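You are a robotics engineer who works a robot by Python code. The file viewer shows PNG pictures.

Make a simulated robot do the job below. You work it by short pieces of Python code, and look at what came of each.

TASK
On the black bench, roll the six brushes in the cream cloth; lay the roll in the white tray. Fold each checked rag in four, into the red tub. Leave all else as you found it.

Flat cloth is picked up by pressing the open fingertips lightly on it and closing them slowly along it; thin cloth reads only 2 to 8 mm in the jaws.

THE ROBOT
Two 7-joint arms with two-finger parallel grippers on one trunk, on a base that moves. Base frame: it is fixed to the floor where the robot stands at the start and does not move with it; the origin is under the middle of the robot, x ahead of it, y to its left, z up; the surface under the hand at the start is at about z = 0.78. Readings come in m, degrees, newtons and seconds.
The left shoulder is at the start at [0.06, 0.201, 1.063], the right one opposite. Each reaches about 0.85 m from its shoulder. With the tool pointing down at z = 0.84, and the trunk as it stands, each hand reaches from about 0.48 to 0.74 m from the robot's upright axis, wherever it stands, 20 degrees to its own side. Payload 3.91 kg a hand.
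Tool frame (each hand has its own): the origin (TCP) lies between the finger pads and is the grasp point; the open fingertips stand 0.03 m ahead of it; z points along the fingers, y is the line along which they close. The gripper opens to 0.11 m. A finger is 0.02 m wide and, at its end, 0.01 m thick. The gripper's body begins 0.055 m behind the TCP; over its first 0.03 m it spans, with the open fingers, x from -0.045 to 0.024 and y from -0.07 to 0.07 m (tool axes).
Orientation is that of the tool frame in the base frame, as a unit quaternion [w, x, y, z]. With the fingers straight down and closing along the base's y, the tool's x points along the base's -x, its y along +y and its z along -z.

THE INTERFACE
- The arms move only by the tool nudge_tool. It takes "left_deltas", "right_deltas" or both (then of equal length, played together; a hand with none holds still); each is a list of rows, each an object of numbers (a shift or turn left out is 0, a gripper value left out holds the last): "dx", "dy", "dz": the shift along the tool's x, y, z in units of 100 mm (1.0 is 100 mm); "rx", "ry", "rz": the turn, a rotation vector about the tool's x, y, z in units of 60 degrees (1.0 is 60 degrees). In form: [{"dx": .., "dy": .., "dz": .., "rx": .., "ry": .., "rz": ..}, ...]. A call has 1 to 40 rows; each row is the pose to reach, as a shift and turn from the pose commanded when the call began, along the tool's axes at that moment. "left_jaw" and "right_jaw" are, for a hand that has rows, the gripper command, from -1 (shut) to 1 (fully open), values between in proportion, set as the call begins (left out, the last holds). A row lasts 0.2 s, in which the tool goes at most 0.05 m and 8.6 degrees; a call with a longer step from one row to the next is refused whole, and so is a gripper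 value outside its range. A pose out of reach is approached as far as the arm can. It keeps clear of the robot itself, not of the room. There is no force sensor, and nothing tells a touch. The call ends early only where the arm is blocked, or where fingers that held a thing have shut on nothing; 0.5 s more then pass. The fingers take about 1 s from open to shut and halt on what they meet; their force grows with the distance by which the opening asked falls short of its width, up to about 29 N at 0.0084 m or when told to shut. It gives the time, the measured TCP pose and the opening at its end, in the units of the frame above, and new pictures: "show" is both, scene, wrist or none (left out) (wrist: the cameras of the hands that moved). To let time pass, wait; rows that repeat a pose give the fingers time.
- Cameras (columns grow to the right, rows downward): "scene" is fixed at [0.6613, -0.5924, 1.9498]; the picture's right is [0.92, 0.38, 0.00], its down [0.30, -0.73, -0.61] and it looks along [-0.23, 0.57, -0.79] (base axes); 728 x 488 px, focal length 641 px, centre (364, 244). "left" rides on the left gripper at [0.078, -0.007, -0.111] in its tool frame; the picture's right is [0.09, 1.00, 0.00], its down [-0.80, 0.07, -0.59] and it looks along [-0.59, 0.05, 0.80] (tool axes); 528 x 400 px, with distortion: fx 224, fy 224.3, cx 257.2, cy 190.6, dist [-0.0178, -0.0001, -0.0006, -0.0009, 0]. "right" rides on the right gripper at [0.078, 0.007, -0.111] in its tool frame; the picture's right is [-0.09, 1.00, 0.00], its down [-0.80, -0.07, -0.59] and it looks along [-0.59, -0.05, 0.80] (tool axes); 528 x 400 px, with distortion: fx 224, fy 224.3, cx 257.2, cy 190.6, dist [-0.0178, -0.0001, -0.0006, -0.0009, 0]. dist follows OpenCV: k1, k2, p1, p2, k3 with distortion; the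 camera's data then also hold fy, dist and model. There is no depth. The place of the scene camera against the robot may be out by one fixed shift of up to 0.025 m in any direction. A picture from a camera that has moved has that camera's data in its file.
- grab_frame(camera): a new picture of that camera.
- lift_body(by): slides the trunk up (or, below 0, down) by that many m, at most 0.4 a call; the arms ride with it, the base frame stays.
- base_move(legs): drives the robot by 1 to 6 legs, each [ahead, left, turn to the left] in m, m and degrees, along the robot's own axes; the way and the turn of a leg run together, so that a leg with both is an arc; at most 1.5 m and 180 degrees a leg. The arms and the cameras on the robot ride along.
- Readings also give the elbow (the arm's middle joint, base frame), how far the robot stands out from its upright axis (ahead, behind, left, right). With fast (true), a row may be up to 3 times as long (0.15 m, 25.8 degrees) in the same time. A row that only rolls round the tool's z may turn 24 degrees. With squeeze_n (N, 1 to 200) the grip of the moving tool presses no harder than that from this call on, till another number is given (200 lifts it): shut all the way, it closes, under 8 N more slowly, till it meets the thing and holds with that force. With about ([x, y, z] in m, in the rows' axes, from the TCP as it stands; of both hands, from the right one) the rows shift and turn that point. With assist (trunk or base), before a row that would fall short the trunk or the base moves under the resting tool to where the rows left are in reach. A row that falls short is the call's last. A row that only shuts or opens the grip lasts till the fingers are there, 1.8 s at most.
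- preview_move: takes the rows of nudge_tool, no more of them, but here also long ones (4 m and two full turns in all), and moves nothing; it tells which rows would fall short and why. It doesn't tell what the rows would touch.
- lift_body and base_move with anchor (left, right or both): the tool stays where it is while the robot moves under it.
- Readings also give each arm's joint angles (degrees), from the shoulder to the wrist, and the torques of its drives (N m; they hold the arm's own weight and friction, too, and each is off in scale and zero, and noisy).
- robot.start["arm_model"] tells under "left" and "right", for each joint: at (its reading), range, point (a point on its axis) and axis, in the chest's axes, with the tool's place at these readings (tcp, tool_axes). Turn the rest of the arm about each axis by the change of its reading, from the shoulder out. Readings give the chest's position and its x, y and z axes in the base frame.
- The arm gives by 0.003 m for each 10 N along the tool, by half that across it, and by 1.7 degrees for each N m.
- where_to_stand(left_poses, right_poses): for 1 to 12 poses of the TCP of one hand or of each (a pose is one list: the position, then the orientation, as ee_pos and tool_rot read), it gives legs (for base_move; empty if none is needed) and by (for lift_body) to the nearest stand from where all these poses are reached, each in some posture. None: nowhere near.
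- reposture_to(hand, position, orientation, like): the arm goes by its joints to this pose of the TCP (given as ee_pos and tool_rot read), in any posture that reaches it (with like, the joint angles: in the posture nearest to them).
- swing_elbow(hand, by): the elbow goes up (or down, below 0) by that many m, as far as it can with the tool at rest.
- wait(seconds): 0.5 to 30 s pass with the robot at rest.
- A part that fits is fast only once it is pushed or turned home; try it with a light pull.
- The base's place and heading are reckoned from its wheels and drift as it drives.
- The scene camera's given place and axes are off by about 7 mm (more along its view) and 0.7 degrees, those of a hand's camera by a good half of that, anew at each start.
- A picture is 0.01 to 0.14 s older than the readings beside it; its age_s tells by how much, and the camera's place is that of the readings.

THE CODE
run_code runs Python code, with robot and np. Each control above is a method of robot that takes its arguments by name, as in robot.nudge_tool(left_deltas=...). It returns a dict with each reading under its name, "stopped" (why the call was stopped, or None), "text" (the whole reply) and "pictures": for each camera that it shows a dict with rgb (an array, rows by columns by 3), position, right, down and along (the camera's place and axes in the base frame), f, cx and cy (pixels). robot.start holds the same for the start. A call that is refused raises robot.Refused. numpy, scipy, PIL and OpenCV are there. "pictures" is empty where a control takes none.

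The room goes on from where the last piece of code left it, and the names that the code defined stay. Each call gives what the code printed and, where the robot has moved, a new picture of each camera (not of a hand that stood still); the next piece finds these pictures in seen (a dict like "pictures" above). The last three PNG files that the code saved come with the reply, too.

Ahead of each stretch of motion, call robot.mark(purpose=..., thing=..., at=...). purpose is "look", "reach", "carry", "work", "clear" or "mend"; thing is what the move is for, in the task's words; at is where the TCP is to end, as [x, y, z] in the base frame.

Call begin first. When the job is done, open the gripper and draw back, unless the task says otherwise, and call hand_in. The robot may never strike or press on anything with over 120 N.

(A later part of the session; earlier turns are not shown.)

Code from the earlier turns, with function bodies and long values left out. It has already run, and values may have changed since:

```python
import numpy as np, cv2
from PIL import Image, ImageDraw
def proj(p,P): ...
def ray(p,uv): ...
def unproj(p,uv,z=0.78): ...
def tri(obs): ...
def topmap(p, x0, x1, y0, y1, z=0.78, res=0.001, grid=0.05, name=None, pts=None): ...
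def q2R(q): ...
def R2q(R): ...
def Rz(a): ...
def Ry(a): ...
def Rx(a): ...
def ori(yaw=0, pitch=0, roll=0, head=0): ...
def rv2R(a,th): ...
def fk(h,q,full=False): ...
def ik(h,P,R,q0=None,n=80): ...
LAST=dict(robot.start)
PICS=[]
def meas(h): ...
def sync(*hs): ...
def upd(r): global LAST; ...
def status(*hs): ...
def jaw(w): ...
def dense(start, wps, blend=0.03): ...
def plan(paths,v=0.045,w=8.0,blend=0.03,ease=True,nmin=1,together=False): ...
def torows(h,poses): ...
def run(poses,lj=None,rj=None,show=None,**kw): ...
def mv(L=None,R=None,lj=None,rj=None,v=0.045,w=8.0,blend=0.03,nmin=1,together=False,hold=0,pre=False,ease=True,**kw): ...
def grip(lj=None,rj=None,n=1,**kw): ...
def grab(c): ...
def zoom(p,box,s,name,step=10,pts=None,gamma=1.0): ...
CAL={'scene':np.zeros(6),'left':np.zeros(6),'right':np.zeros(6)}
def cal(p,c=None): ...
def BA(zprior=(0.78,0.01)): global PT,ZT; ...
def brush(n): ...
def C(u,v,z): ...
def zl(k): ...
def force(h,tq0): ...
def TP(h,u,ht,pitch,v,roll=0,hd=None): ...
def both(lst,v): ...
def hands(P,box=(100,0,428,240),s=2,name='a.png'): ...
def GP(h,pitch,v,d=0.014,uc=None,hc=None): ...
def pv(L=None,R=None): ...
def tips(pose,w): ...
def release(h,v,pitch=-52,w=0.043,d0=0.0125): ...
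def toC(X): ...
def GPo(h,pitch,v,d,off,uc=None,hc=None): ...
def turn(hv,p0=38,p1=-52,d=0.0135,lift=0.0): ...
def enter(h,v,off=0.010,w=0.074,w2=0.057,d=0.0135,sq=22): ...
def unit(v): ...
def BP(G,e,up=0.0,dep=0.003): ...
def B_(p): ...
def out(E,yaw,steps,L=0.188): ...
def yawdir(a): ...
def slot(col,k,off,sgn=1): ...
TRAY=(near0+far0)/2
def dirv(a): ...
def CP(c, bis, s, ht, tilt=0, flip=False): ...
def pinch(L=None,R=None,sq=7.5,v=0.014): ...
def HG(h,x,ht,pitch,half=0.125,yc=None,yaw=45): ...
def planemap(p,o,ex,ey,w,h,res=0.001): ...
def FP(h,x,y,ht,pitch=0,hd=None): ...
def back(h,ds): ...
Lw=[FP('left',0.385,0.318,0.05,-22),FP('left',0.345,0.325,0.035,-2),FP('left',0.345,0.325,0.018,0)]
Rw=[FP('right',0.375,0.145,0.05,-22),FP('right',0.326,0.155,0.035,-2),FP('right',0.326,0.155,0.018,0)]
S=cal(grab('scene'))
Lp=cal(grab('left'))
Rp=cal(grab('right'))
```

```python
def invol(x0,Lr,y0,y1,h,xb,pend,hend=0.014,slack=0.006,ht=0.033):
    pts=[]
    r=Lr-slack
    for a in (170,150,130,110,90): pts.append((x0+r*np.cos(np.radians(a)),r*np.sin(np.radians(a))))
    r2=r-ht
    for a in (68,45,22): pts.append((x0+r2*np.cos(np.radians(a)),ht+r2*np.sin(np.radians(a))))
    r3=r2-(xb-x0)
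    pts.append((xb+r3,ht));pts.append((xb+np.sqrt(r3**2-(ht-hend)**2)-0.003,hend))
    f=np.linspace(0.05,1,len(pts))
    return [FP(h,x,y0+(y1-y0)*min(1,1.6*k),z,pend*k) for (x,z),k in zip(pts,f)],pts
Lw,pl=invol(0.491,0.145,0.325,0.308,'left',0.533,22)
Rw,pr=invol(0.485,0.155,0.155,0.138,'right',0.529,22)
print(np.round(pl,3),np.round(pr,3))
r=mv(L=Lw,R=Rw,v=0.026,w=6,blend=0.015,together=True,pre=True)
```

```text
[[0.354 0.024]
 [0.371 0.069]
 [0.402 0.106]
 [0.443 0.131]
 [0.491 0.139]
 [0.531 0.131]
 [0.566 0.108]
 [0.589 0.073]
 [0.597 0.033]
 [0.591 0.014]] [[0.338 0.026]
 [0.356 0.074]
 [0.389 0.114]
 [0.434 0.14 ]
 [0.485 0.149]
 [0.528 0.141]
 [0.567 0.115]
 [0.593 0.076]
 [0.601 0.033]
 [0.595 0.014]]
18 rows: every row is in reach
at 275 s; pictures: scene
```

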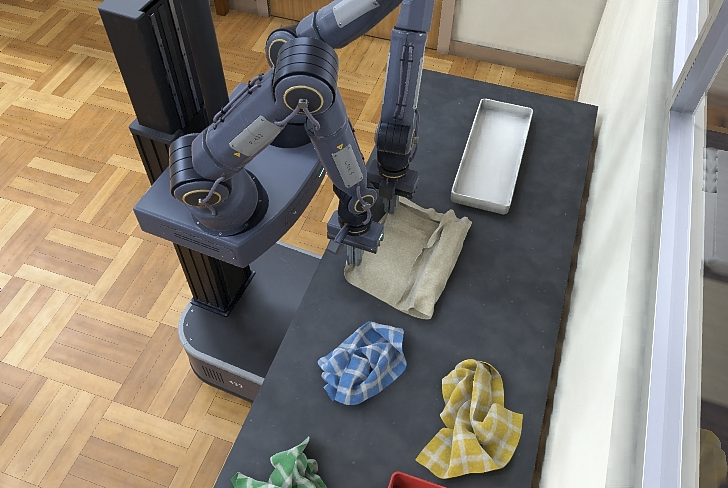

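```python
robot.mark(purpose='work',thing='cream cloth',at=list(np.round(Lw[-1][0],3)))
mv(L=Lw,R=Rw,v=0.026,w=6,blend=0.015,together=True)
status()
S=cal(grab('scene'));Lp=cal(grab('left'));Rp=cal(grab('right'))
zoom(S,(350,190,550,350),5,'a.png',0)
hands({'left':Lp,'right':Rp},(60,0,468,240),2,'c.png')
```

```text
left pos [0.6023 0.3077 0.8223] err mm [-1.6 -2.3  0.3] rot err 0.5 w 0.0023 q [-5.8, 86.7, 22.3, 26.7, -35.6, 95.5, -66.9] tq [-5.1, -18.06, 2.17, -5.62, 0.13, 0.26, 0.06]
right pos [0.6073 0.1392 0.8224] err mm [-0.1  0.3  0.1] rot err 0.2 w 0.002 q [-6.4, 83.6, 1.0, 28.2, -17.3, 93.2, -77.9] tq [-7.2, -21.04, 0.41, -5.33, 0.0, 0.39, -0.02]
t 279.2 stopped None chest [0.0034, 0.2509, 1.0632]
at 279 s; pictures: scene, right, left, a.png, c.png
```

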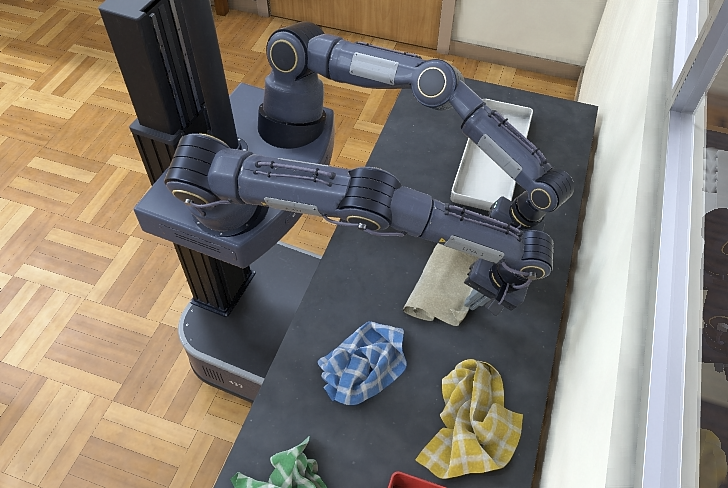

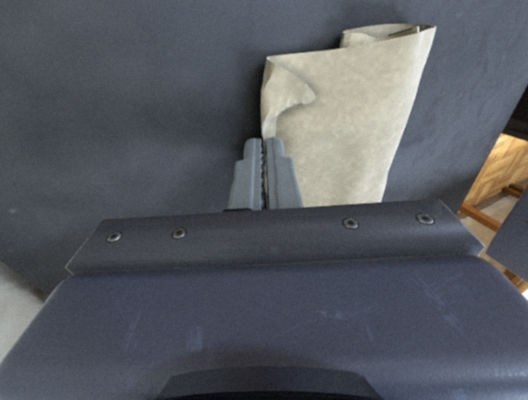

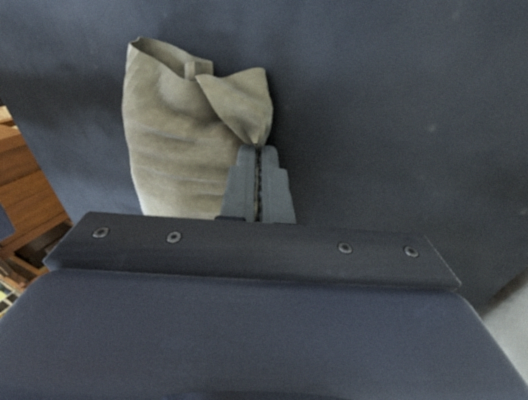

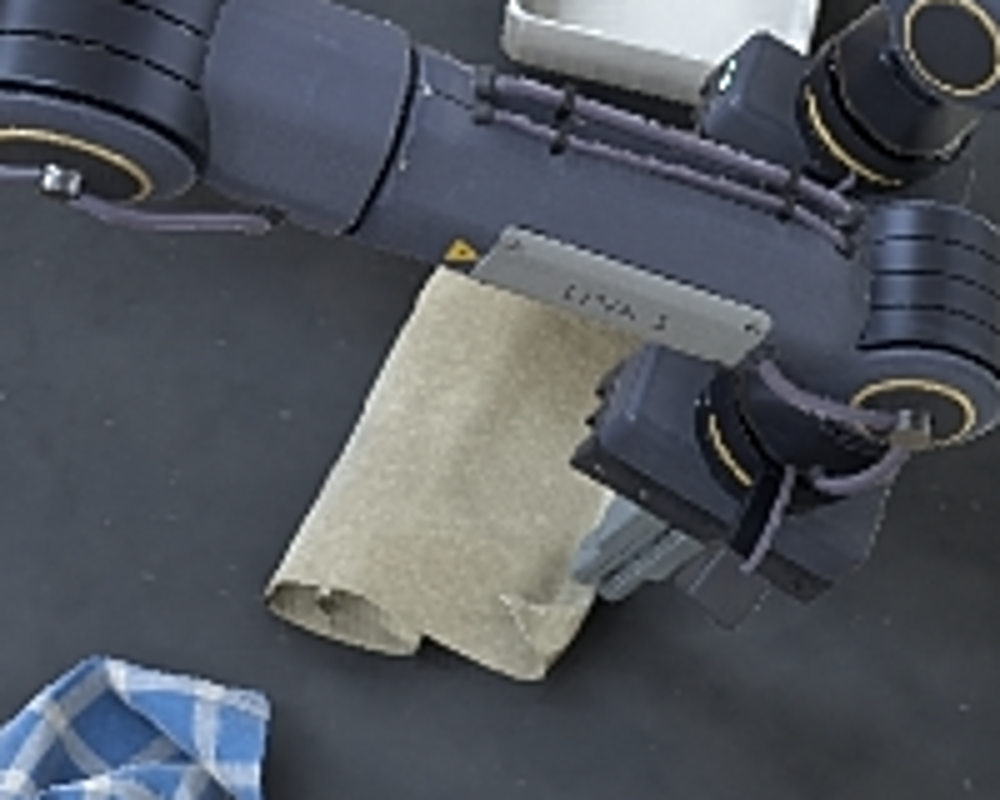

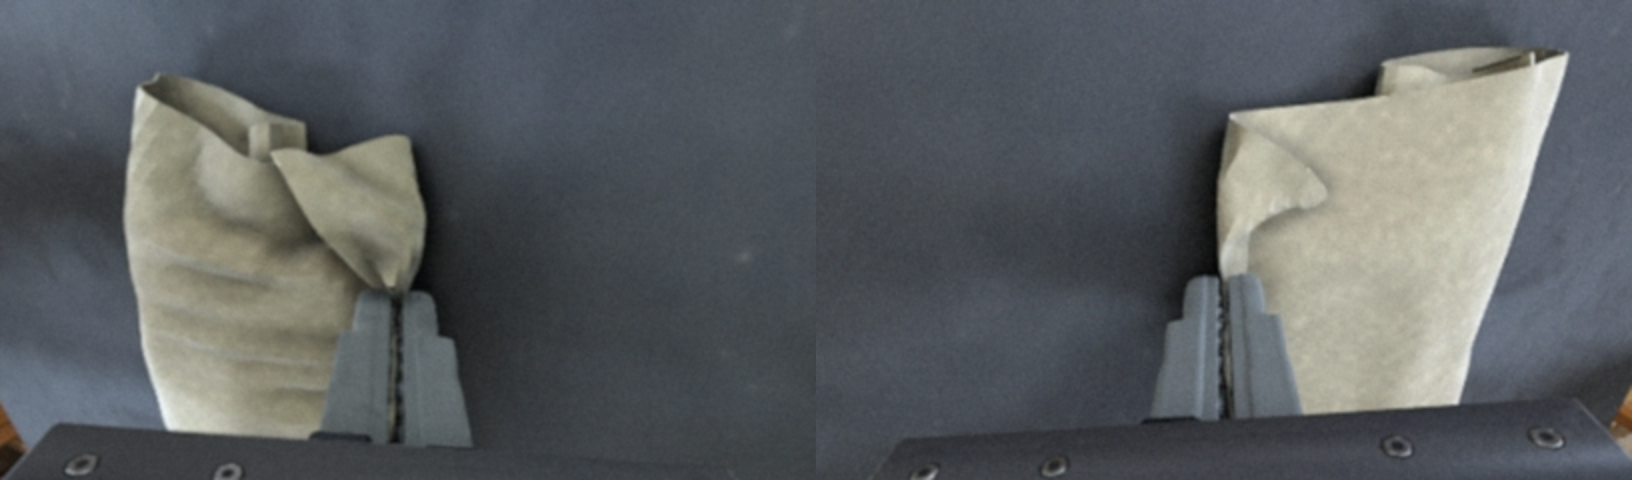

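```python
robot.mark(purpose='clear',thing='cream cloth',at=[0.60,0.308,0.86])
mv(L=[FP('left',0.586,0.308,0.007,20)],R=[FP('right',0.590,0.138,0.007,20)],v=0.01,together=True)
run({h:back(h,[0,0,0,0.004,0.014,0.03]) for h in('left','right')},lj=0.018,rj=0.018)
robot.mark(purpose='reach',thing='roll',at=[0.508,0.228,0.875])
mv(L=[FP('left',0.585,0.30,0.062,15),FP('left',0.510,0.235,0.07,0)],R=[FP('right',0.60,0.11,0.07,14),FP('right',0.55,-0.06,0.16,0)],lj=0.085,rj=0.04,v=0.04,squeeze_n=200)
status()
S=cal(grab('scene'));Lp=cal(grab('left'));Rp=cal(grab('right'))
topmap(S,0.42,0.64,0.04,0.42,res=0.0004,z=0.795,name='a.png',grid=0.02)
topmap(Lp,0.42,0.64,0.10,0.42,res=0.0004,z=0.795,name='b.png',grid=0.02)
```

```text
left pos [0.5088 0.2348 0.8803] err mm [-2.7 -2.   0.1] rot err 0.3 w 0.085 q [-11.3, 60.0, 22.6, 80.6, -44.9, 60.4, -34.7] tq [-4.34, -14.24, 5.3, -6.11, -0.03, 0.03, 0.0]
right pos [ 0.5493 -0.0601  0.9698] err mm [-1.4 -0.8 -0.7] rot err 0.4 w 0.0402 q [7.0, 37.5, -0.2, 76.2, -21.6, 65.0, -89.8] tq [-5.53, -15.66, 1.73, -5.5, -0.06, 0.01, 0.0]
t 284.6 stopped None chest [0.0027, 0.2502, 1.0633]
at 285 s; pictures: scene, right, left, a.png, b.png
```

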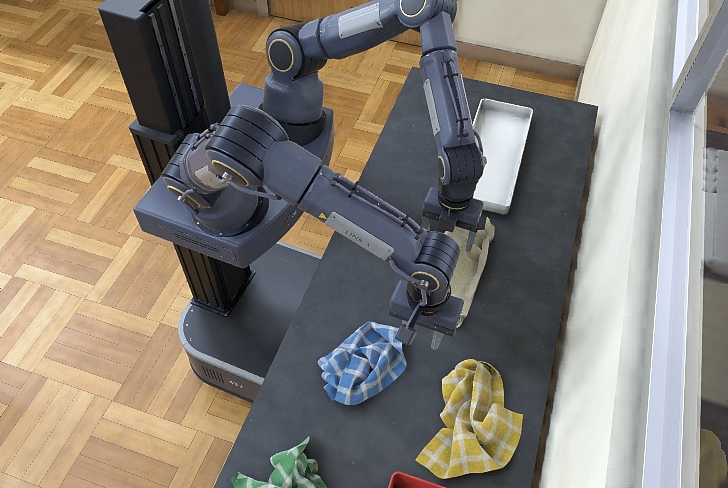

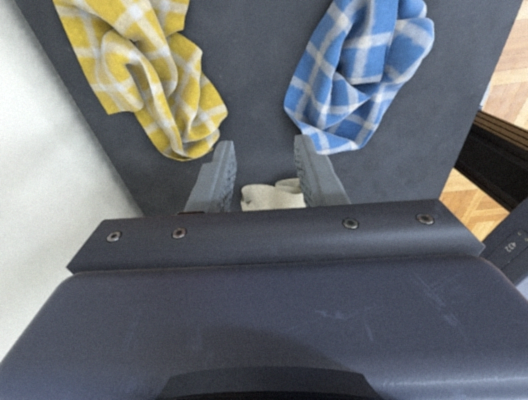

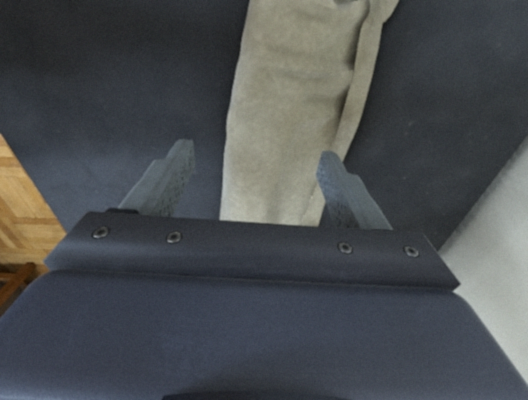

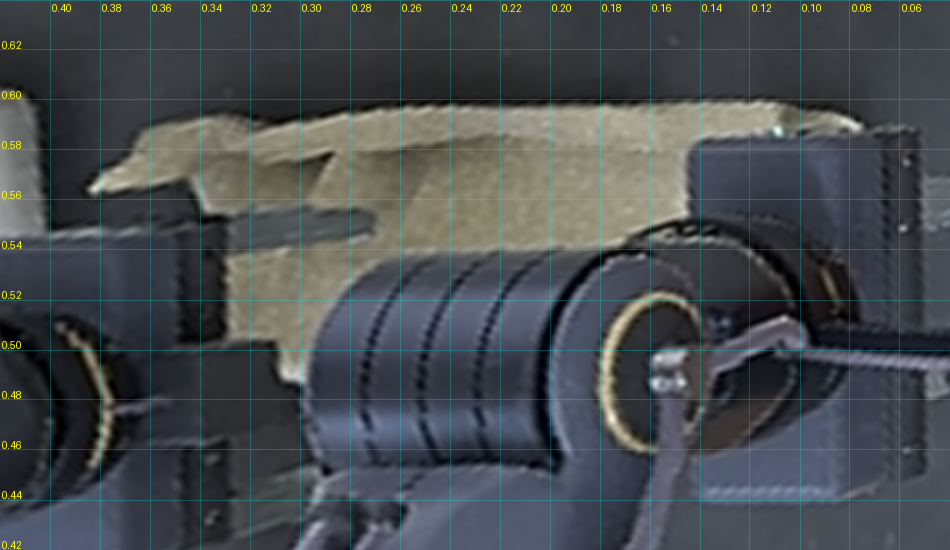

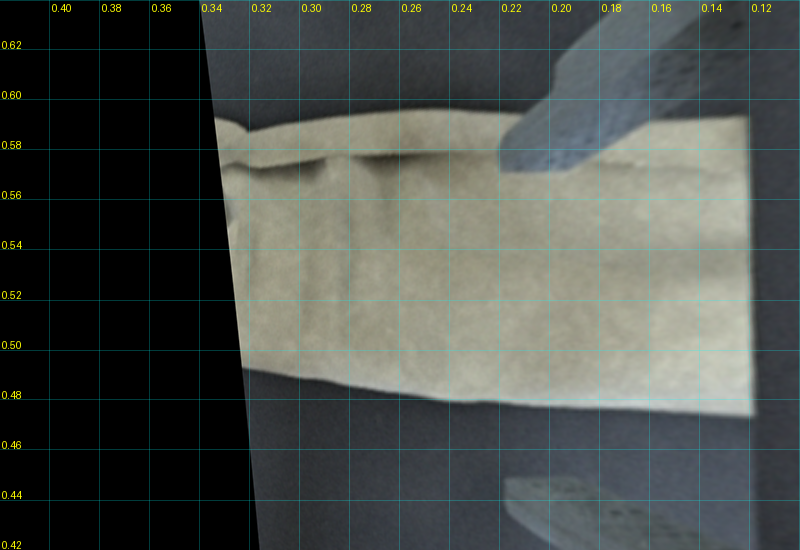

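```python
robot.mark(purpose='reach',thing='roll',at=[0.513,0.229,0.814])
mv(L=[FP('left',0.513,0.229,0.045,0,-3),FP('left',0.513,0.229,0.0035,0,-3)],v=0.013,blend=0.01)
status('left')
Lq=cal(grab('left'))
grip(lj=0,squeeze_n=5)
status('left')
S=cal(grab('scene'));Lp=cal(grab('left'))
Image.fromarray(np.hstack([np.array(zoom(Lq,(100,0,428,240),2,None,0)),np.array(zoom(Lp,(100,0,428,240),2,None,0))])).save('a.png')
```

```text
left pos [0.5123 0.229  0.8134] err mm [-2.2 -1.8 -0.3] rot err 0.2 w 0.085 q [-10.8, 68.0, 19.9, 78.6, -48.4, 54.3, -37.0] tq [-4.58, -15.11, 5.12, -5.51, 0.0, 0.06, 0.03]
t 286.4 stopped None chest [0.0028, 0.2502, 1.0633]
left pos [0.5121 0.2287 0.8138] err mm [-2.4 -2.1  0.1] rot err 0.2 w 0.0363 q [-10.9, 67.9, 19.8, 78.7, -48.3, 54.2, -37.0] tq [-3.91, -14.39, 4.6, -4.29, 0.07, 0.1, 0.02]
t 290.6 stopped None chest [0.0027, 0.2502, 1.0633]
at 291 s; pictures: scene, left, a.png
```

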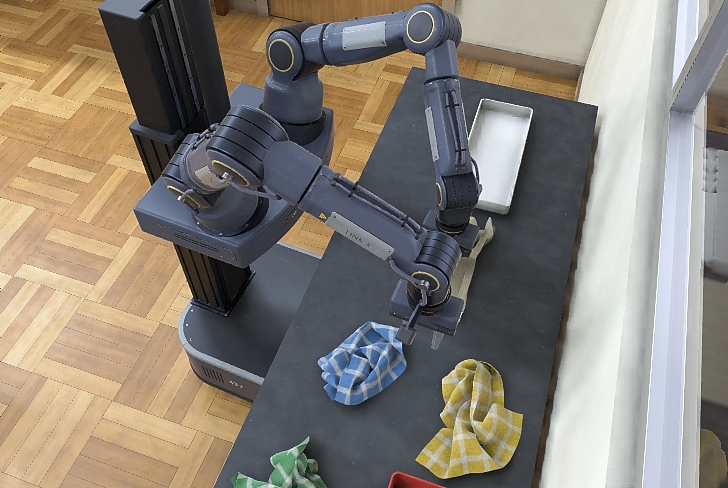

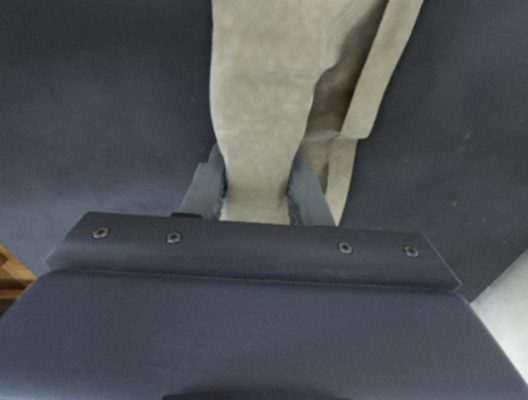

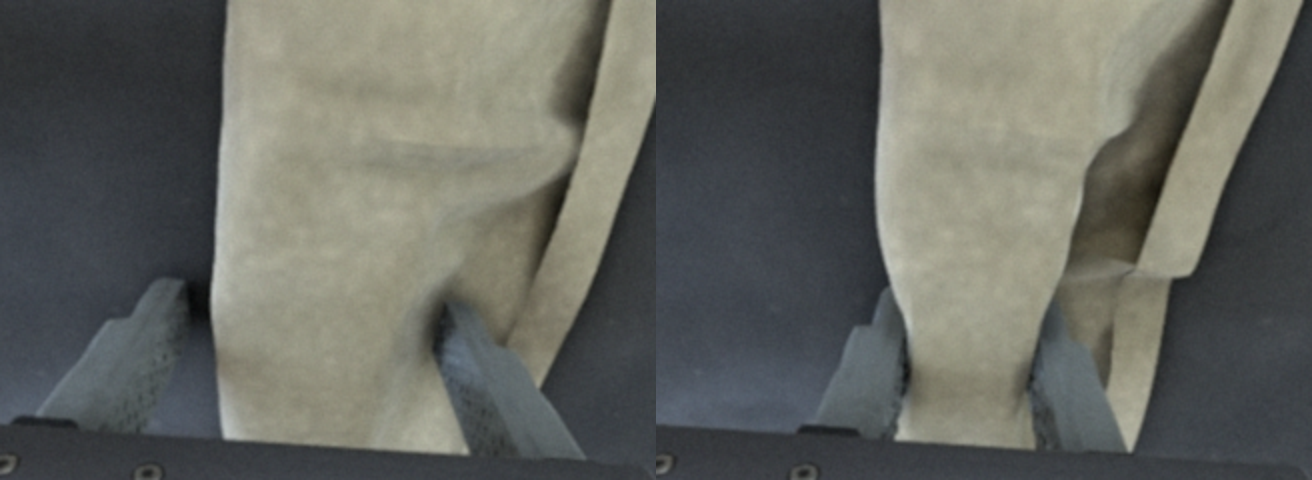

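```python
robot.mark(purpose='carry',thing='roll',at=[0.52,0.587,0.82])
mv(L=[FP('left',0.513,0.229,0.03,0,-3),FP('left',0.511,0.245,0.075,0,-2),FP('left',0.505,0.30,0.10,0,0)],v=0.016,blend=0.015)
status('left')
S=cal(grab('scene'));Lp=cal(grab('left'))
zoom(S,(380,130,560,330),5,'a.png',0)
```

```text
left pos [0.5045 0.2994 0.9107] err mm [-2.  -2.4  0.5] rot err 0.5 w 0.0355 q [-4.3, 51.1, 23.8, 87.4, -43.7, 61.1, -41.2] tq [-4.63, -14.06, 5.4, -6.09, -0.12, 0.08, 0.07]
t 293.1 stopped None chest [0.0027, 0.2504, 1.0626]
at 293 s; pictures: scene, left, a.png
```

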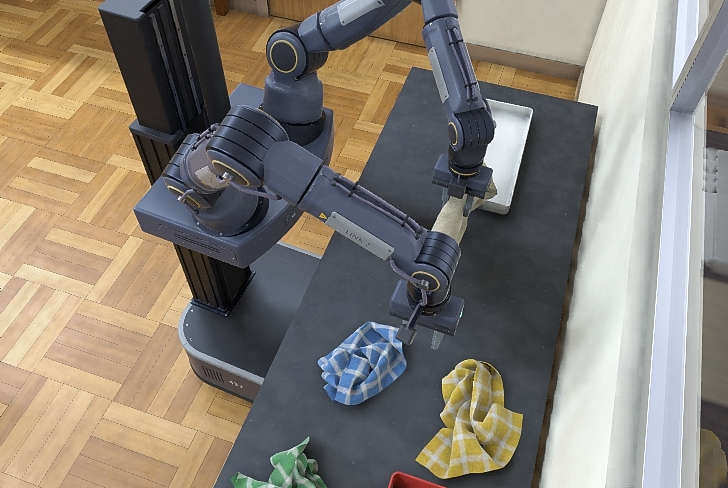

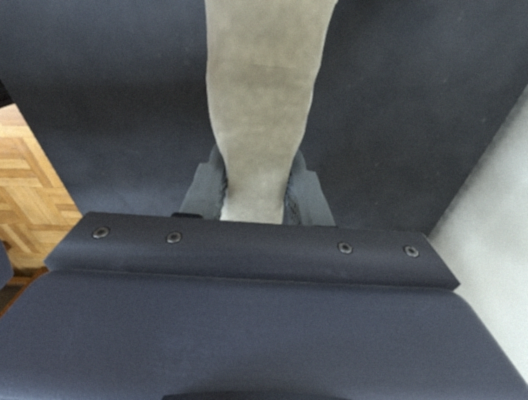

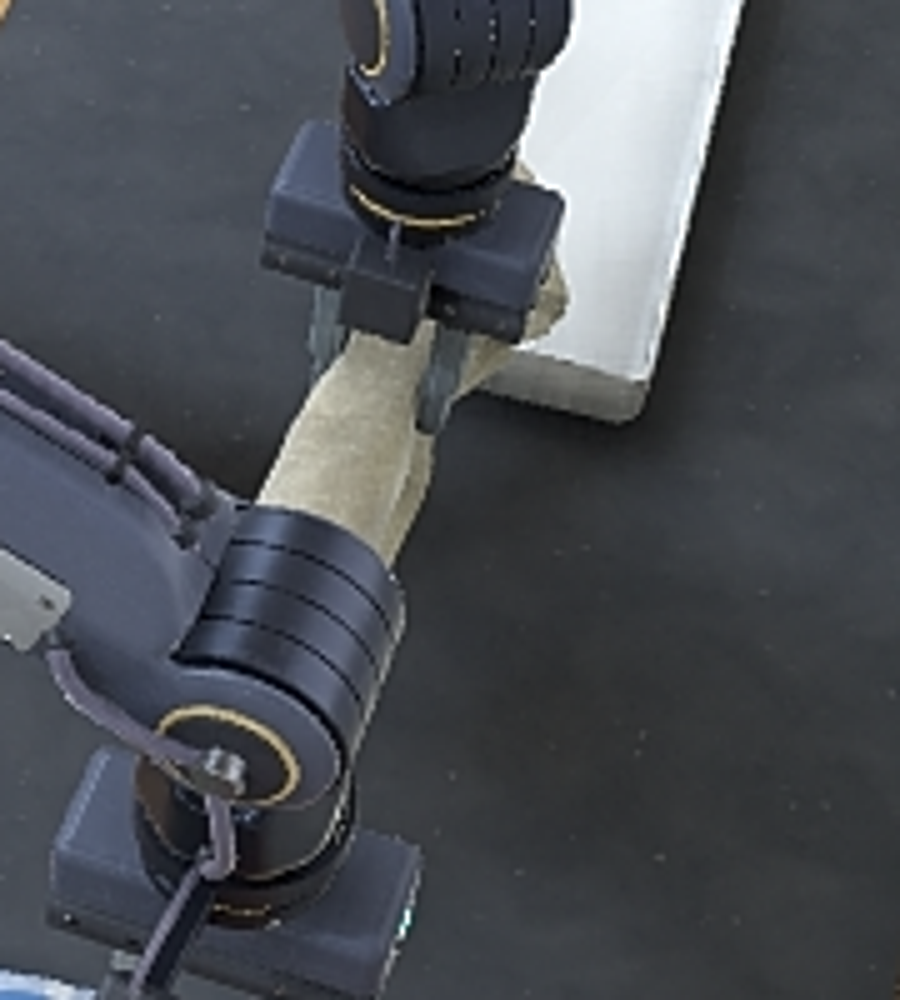

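```python
print(TRAY)
def TT(u,v,ht,pitch=0):
    c=np.array([0.520,0.587,0])+Rz(5.1)@np.array([u,v,0]);return FP('left',c[0],c[1],ht,pitch,5.1)
tq0=np.array(LAST['left_joint torques'])
mv(L=[TT(-0.052,-0.08,0.11),TT(-0.055,0,0.095),TT(-0.048,0,0.062)],v=0.035,blend=0.025)
mv(L=[TT(-0.027,0,0.043),TT(-0.003,0,0.024),TT(0.014,0,0.012),TT(0.016,0,0.0095)],v=0.011,blend=0.008)
status('left')
S=cal(grab('scene'));Lp=cal(grab('left'))
zoom(S,(410,70,570,250),5,'a.png',0)
```

```text
[0.52033855 0.5868985  0.        ]
left pos [0.5356 0.589  0.8207] err mm [-1.8 -1.2  1. ] rot err 0.3 w 0.0355 q [28.1, 50.9, 18.0, 81.7, -44.4, 51.4, -72.6] tq [-4.02, -15.15, 4.86, -5.17, -0.04, -0.04, 0.01]
t 301.3 stopped None chest [0.0027, 0.2512, 1.0634]
at 301 s; pictures: scene, left, a.png
```

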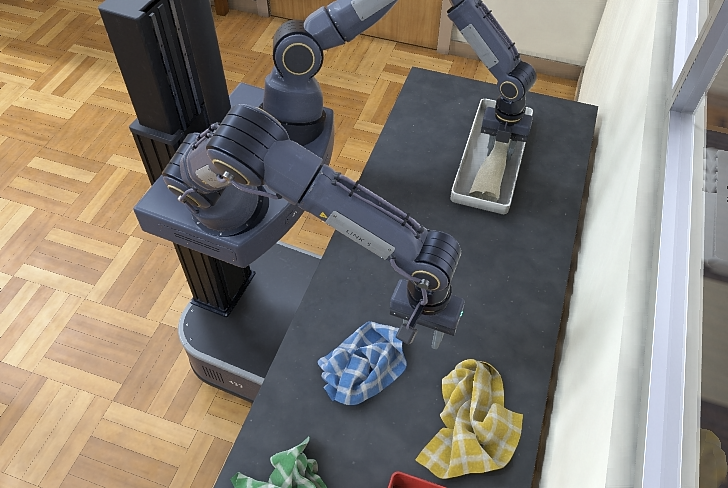

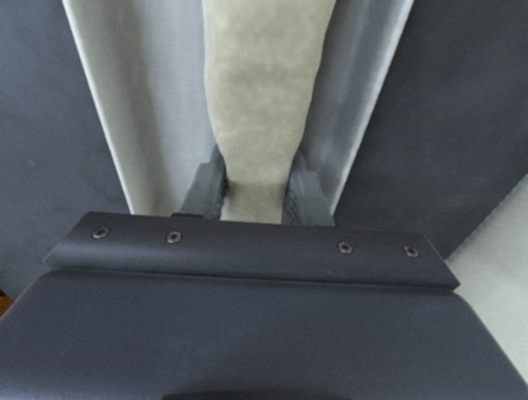

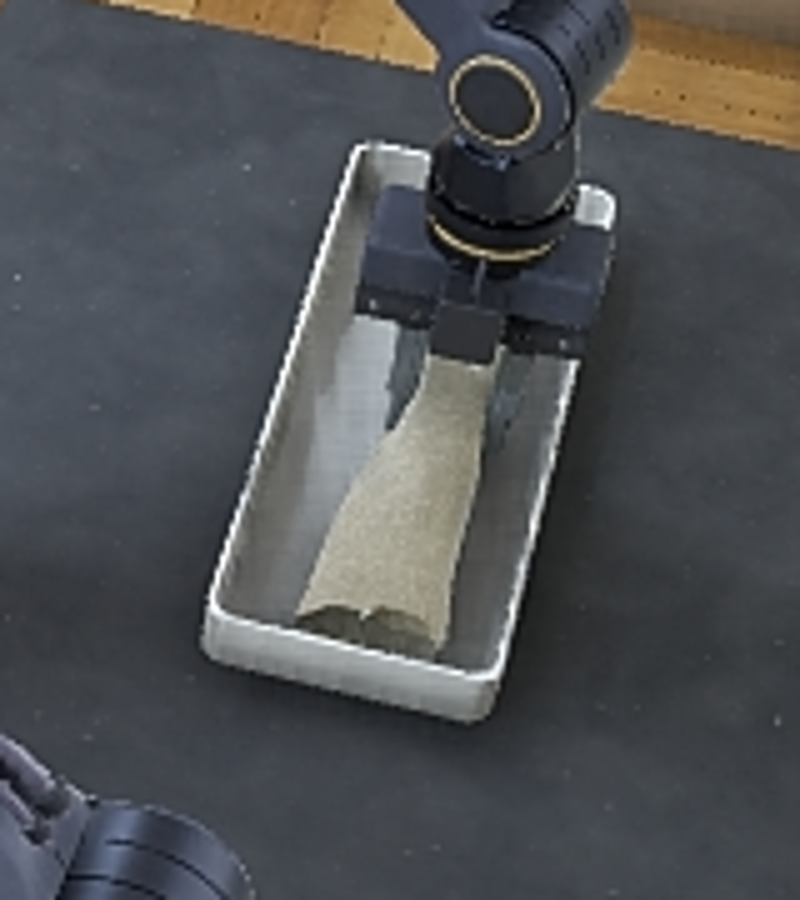

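```python
robot.mark(purpose='clear',thing='roll',at=[0.47,0.50,0.98])
run({'left':back('left',[0,0,0,0,0.004,0.016,0.04,0.065])},lj=0.056,squeeze_n=200)
mv(L=[FP('left',0.52,0.56,0.14,0,4),FP('left',0.45,0.46,0.19,0,0)],v=0.045)
status('left')
S=cal(grab('scene'));Lp=cal(grab('left'))
zoom(S,(410,70,570,250),5,'a.png',0)
topmap(S,0.40,0.64,0.38,0.80,res=0.0005,z=0.80,name='b.png',grid=0.02)
```

```text
left pos [0.4494 0.4601 1.0009] err mm [-2.1 -1.7  0.7] rot err 0.3 w 0.0554 q [16.1, 24.6, 28.5, 101.6, -35.2, 65.0, -61.4] tq [-2.55, -9.87, 4.31, -7.44, 0.07, 0.04, 0.03]
t 305.7 stopped None chest [0.0024, 0.2509, 1.0631]
at 306 s; pictures: scene, left, a.png, b.png
```

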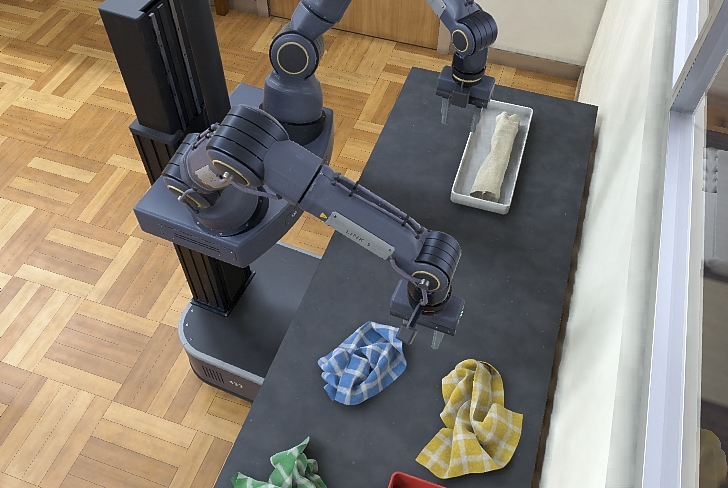

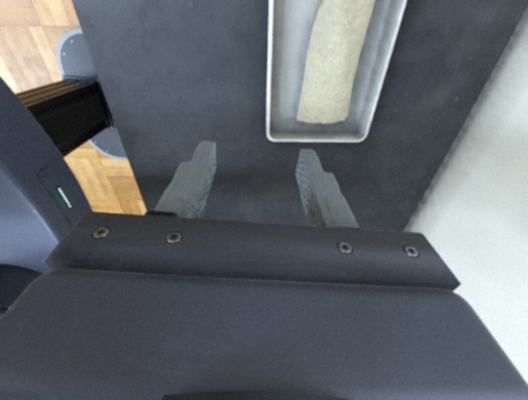

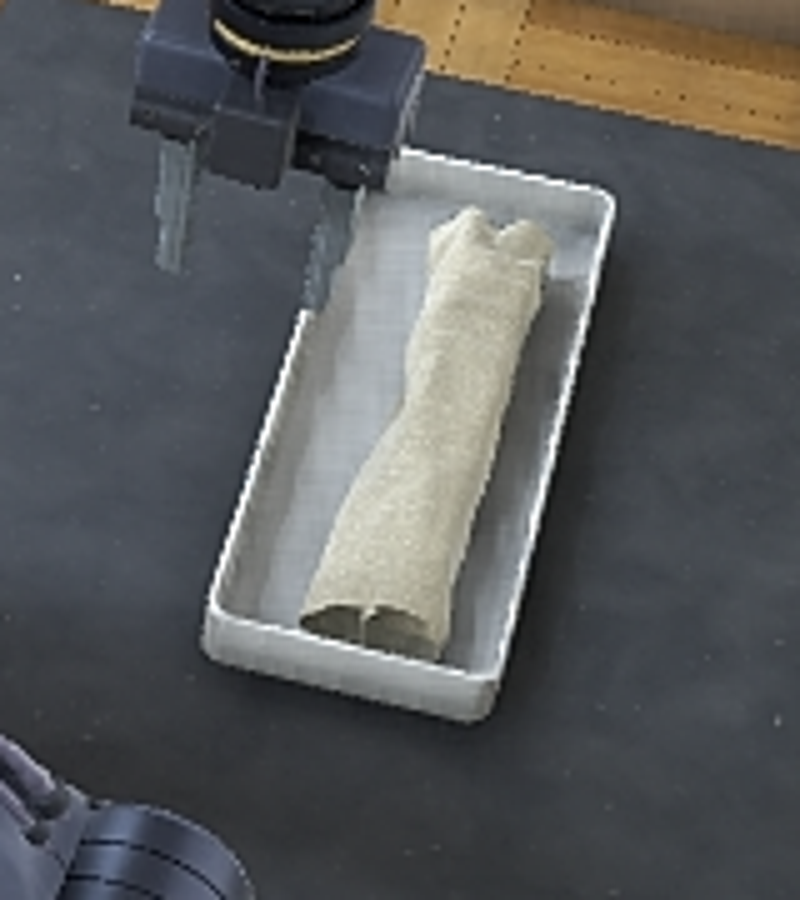

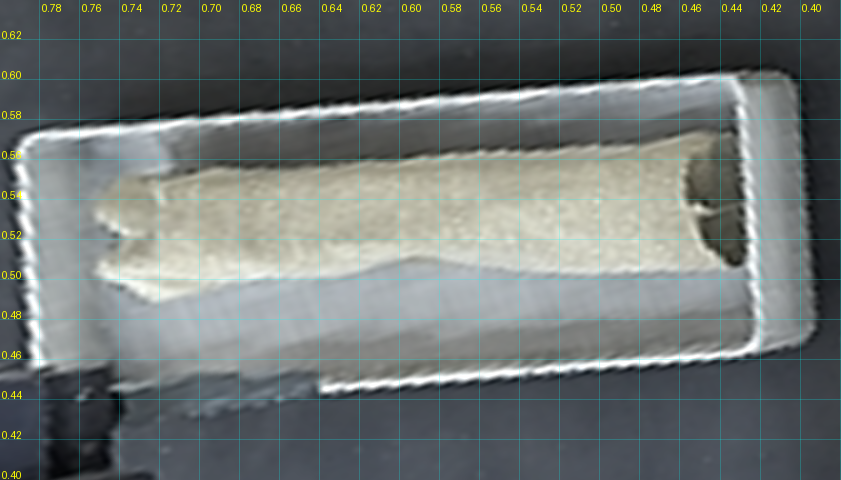

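```python
Rp=cal(grab('right'))
def avgS(n=6):
    ps=[grab('scene') for _ in range(n)]
    q=cal(ps[-1]);q['rgb']=np.mean([p['rgb'].astype(float) for p in ps],axis=0).astype(np.uint8);return q
def avgC(c,n=5):
    ps=[grab(c) for _ in range(n)]
    q=cal(ps[-1]);q['rgb']=np.mean([p['rgb'].astype(float) for p in ps],axis=0).astype(np.uint8);return q
S=avgS();Rp=avgC('right')
topmap(S,0.32,0.56,-0.20,0.08,res=0.0003,z=0.79,name='a.png',grid=0.02)
topmap(Rp,0.32,0.56,-0.20,0.08,res=0.0003,z=0.79,name='b.png',grid=0.02)
topmap(S,0.20,0.82,-0.50,0.10,res=0.0006,z=0.785,name='c.png',grid=0.05)
print(LAST['time'])
```

```text
305.7
at 306 s; pictures: a.png, b.png, c.png
```

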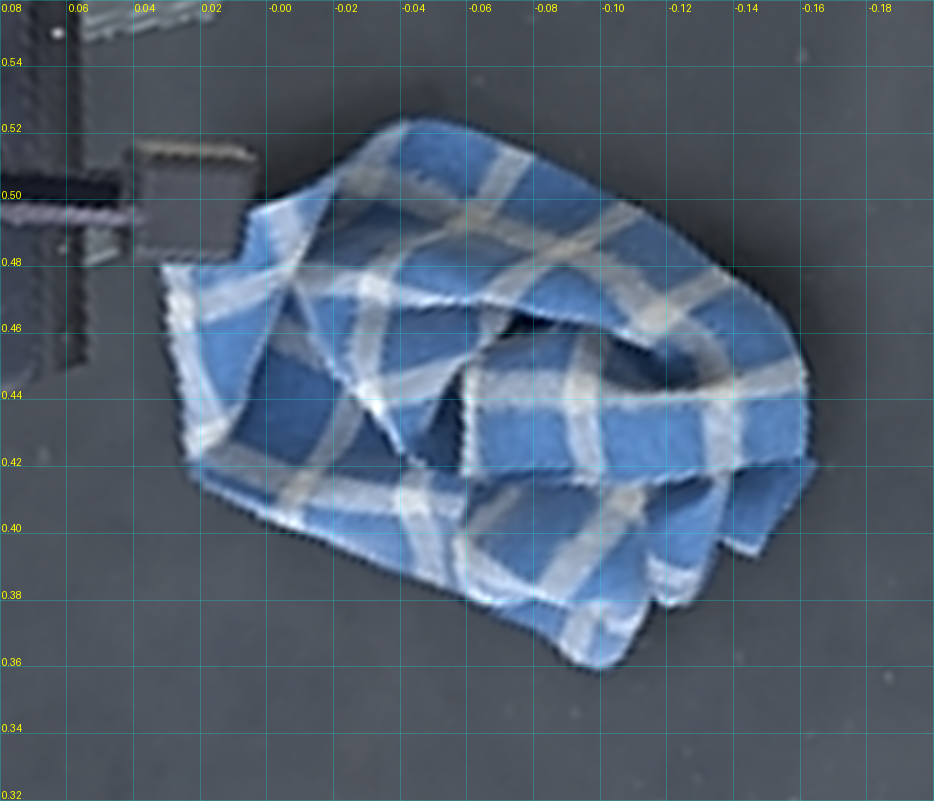

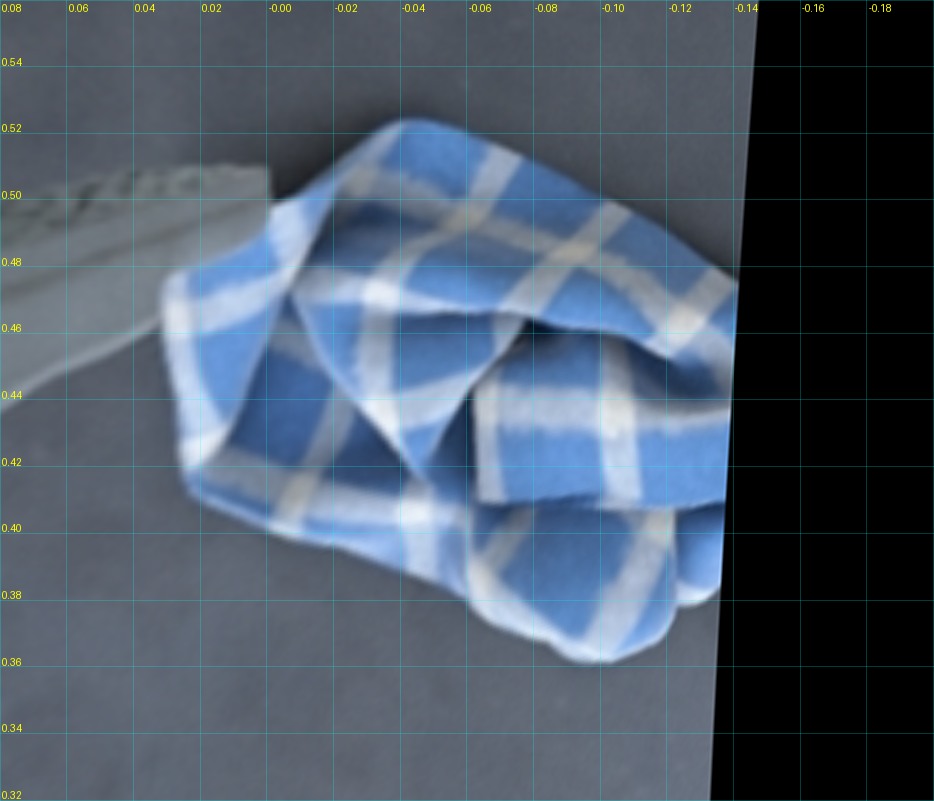

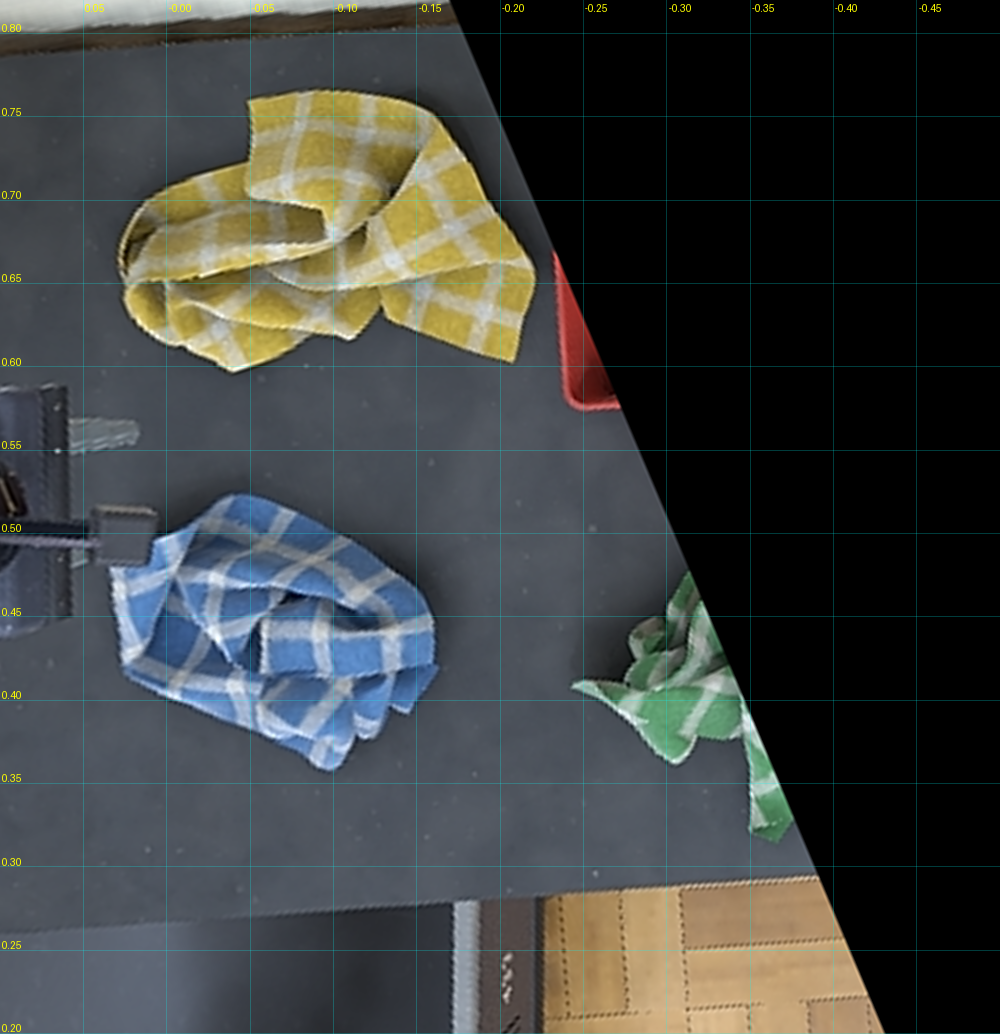

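```python
print(len(PICS), robot.start['pictures'].keys())
good=[]
for i,p in enumerate(PICS):
    if p['cam']=='scene': continue
    try:
        uv=proj(cal(p),np.array([0.68,-0.35,0.80]))
        d=np.dot(np.array([0.68,-0.35,0.80])-p['position'],p['along'])
        if d>0 and 0<uv[0]<528 and 0<uv[1]<215: good.append((i,p['cam'],np.round(uv),np.round(p['position'],2)))
    except Exception as e: pass
print(good)
P0=robot.start['pictures']
Image.fromarray(np.hstack([P0['left']['rgb'],P0['right']['rgb']])).resize((1584,600)).save('a.png')
print(P0['right']['position'])
print(CAL)
```

```text
192 dict_keys(['scene', 'right', 'left'])
[]
[0.2254 0.0631 1.0878]
{'scene': array([ 2.71756217e-05,  2.55999851e-02,  3.84377804e-03, -2.22757469e-03,
       -1.43947435e-04, -6.10546542e-03]), 'left': array([ 0.00083315,  0.00240845,  0.00493247, -0.00081296, -0.00619485,
       -0.0027223 ]), 'right': array([-0.00324855,  0.00385282,  0.00446862, -0.02060295, -0.0119426 ,
        0.00066436])}
at 306 s; pictures: a.png
```

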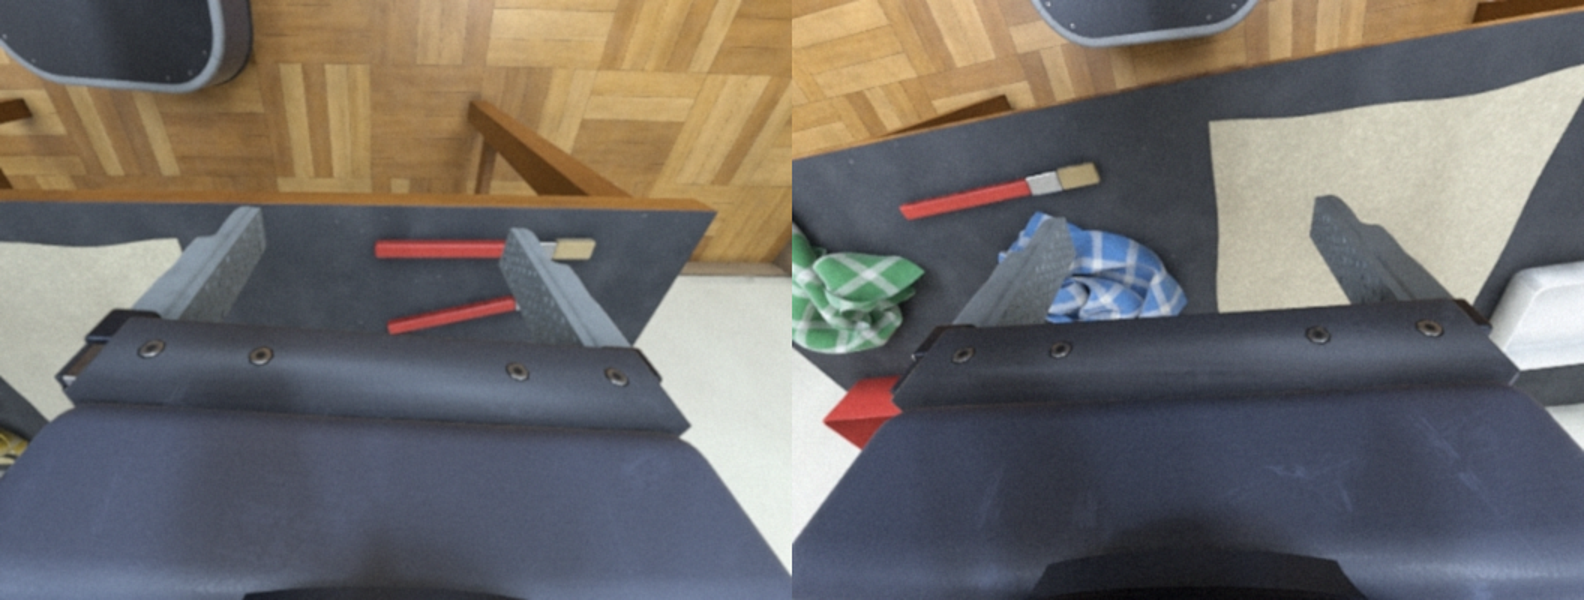

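```python
r0=dict(P0['right']);r0['cam']='right';r0=cal(r0)
zoom(r0,(0,130,130,320),6,'a.png',10)
zoom(S,(370,455,470,488),10,'b.png',10)
topmap(r0,0.25,0.70,-0.60,-0.15,z=0.785,res=0.0006,name='c.png')
print({k:v for k,v in LAST.items() if 'base' in k or 'stands' in k})
```

```text
{'stands out': [0.61, 0.29, 0.42, 0.41]}
at 306 s; pictures: a.png, b.png, c.png
```

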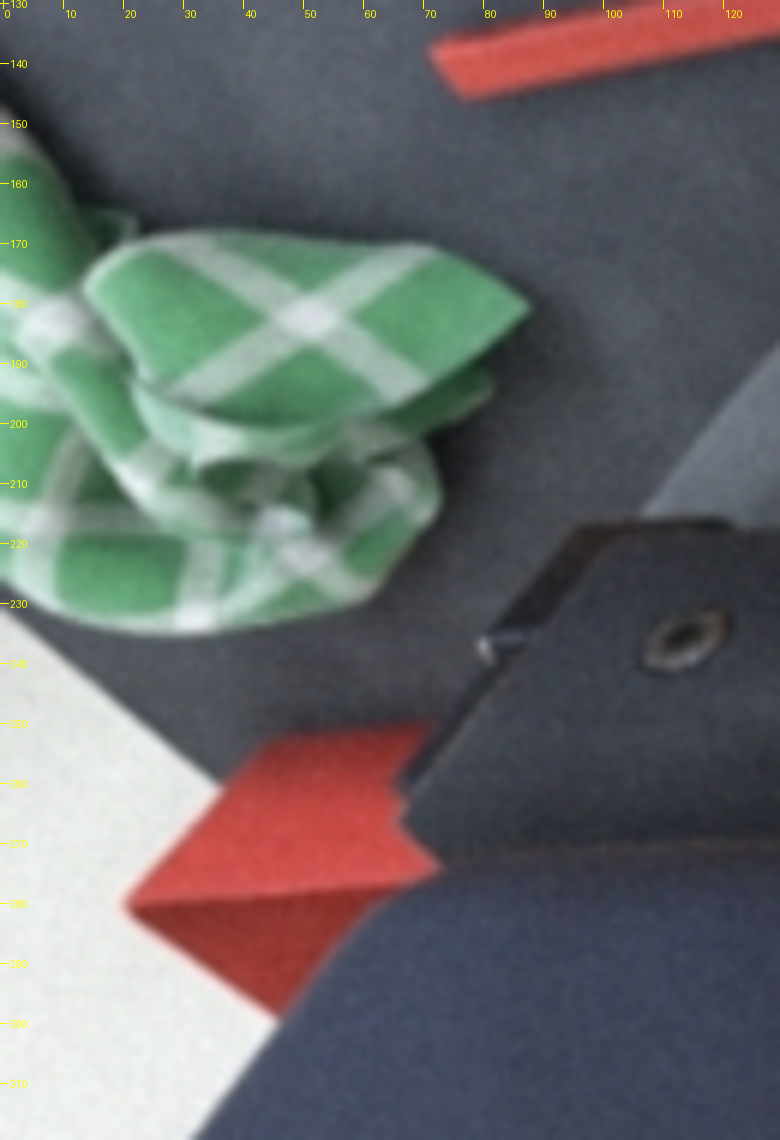

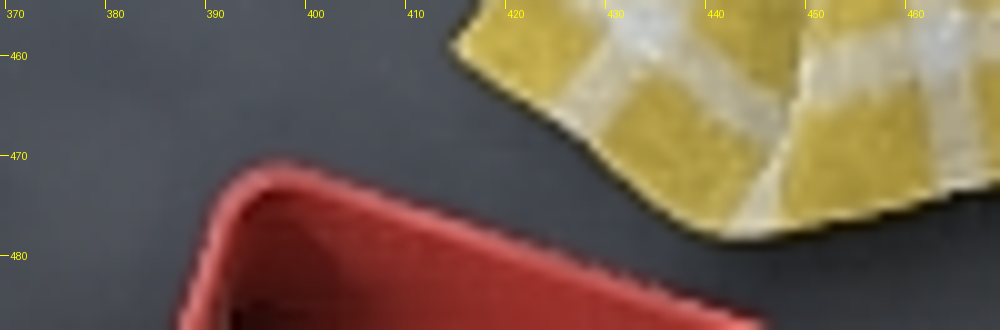

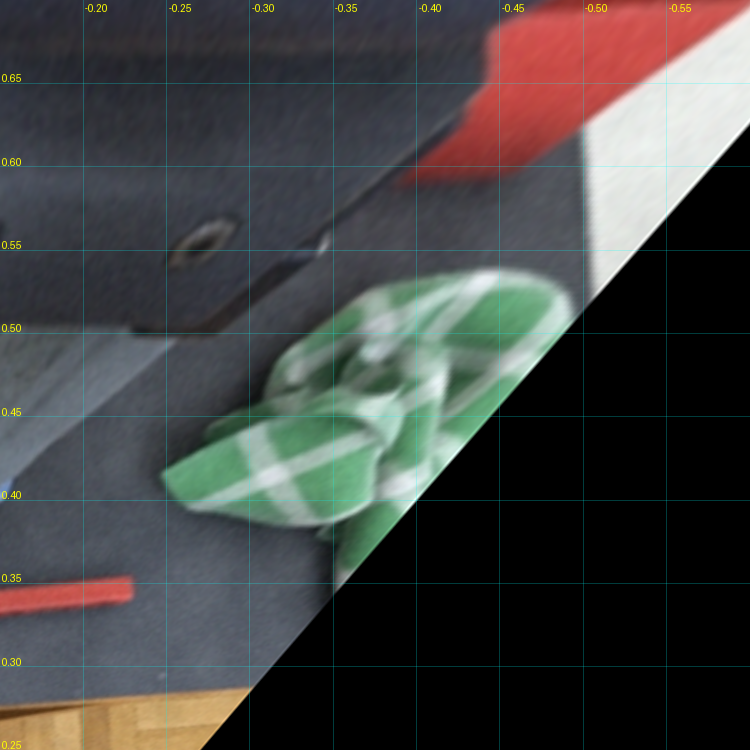

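```python
for z in (0.84,0.86,0.87,0.88,0.90):
    print(z,np.round(unproj(r0,(20.5,281),z),3),np.round(unproj(r0,(64,277),z),3),np.round(unproj(S,(393,471.5),z),3),np.round(unproj(S,(388,487),z),3),np.round(unproj(S,(445,487),z),3))
print(np.round(unproj(r0,(44,253),0.78),3),np.round(unproj(r0,(70,250),0.78),3))
S=avgS()
topmap(S,0.57,0.80,-0.25,0.06,res=0.0003,z=0.785,name='a.png',grid=0.02)
topmap(Rp,0.57,0.80,-0.25,0.06,res=0.0003,z=0.785,name='b.png',grid=0.02)
```

```text
0.84 [ 0.618 -0.486  0.84 ] [ 0.608 -0.377  0.84 ] [ 0.579 -0.26   0.84 ] [ 0.581 -0.287  0.84 ] [ 0.668 -0.251  0.84 ]
0.86 [ 0.587 -0.442  0.86 ] [ 0.578 -0.342  0.86 ] [ 0.581 -0.267  0.86 ] [ 0.582 -0.293  0.86 ] [ 0.668 -0.257  0.86 ]
0.87 [ 0.571 -0.42   0.87 ] [ 0.562 -0.324  0.87 ] [ 0.582 -0.27   0.87 ] [ 0.583 -0.296  0.87 ] [ 0.668 -0.26   0.87 ]
0.88 [ 0.556 -0.397  0.88 ] [ 0.547 -0.307  0.88 ] [ 0.582 -0.273  0.88 ] [ 0.584 -0.299  0.88 ] [ 0.668 -0.264  0.88 ]
0.9 [ 0.524 -0.353  0.9  ] [ 0.516 -0.271  0.9  ] [ 0.584 -0.28   0.9  ] [ 0.586 -0.305  0.9  ] [ 0.668 -0.27   0.9  ]
[ 0.603 -0.468  0.78 ] [ 0.596 -0.399  0.78 ]
at 306 s; pictures: a.png, b.png
```

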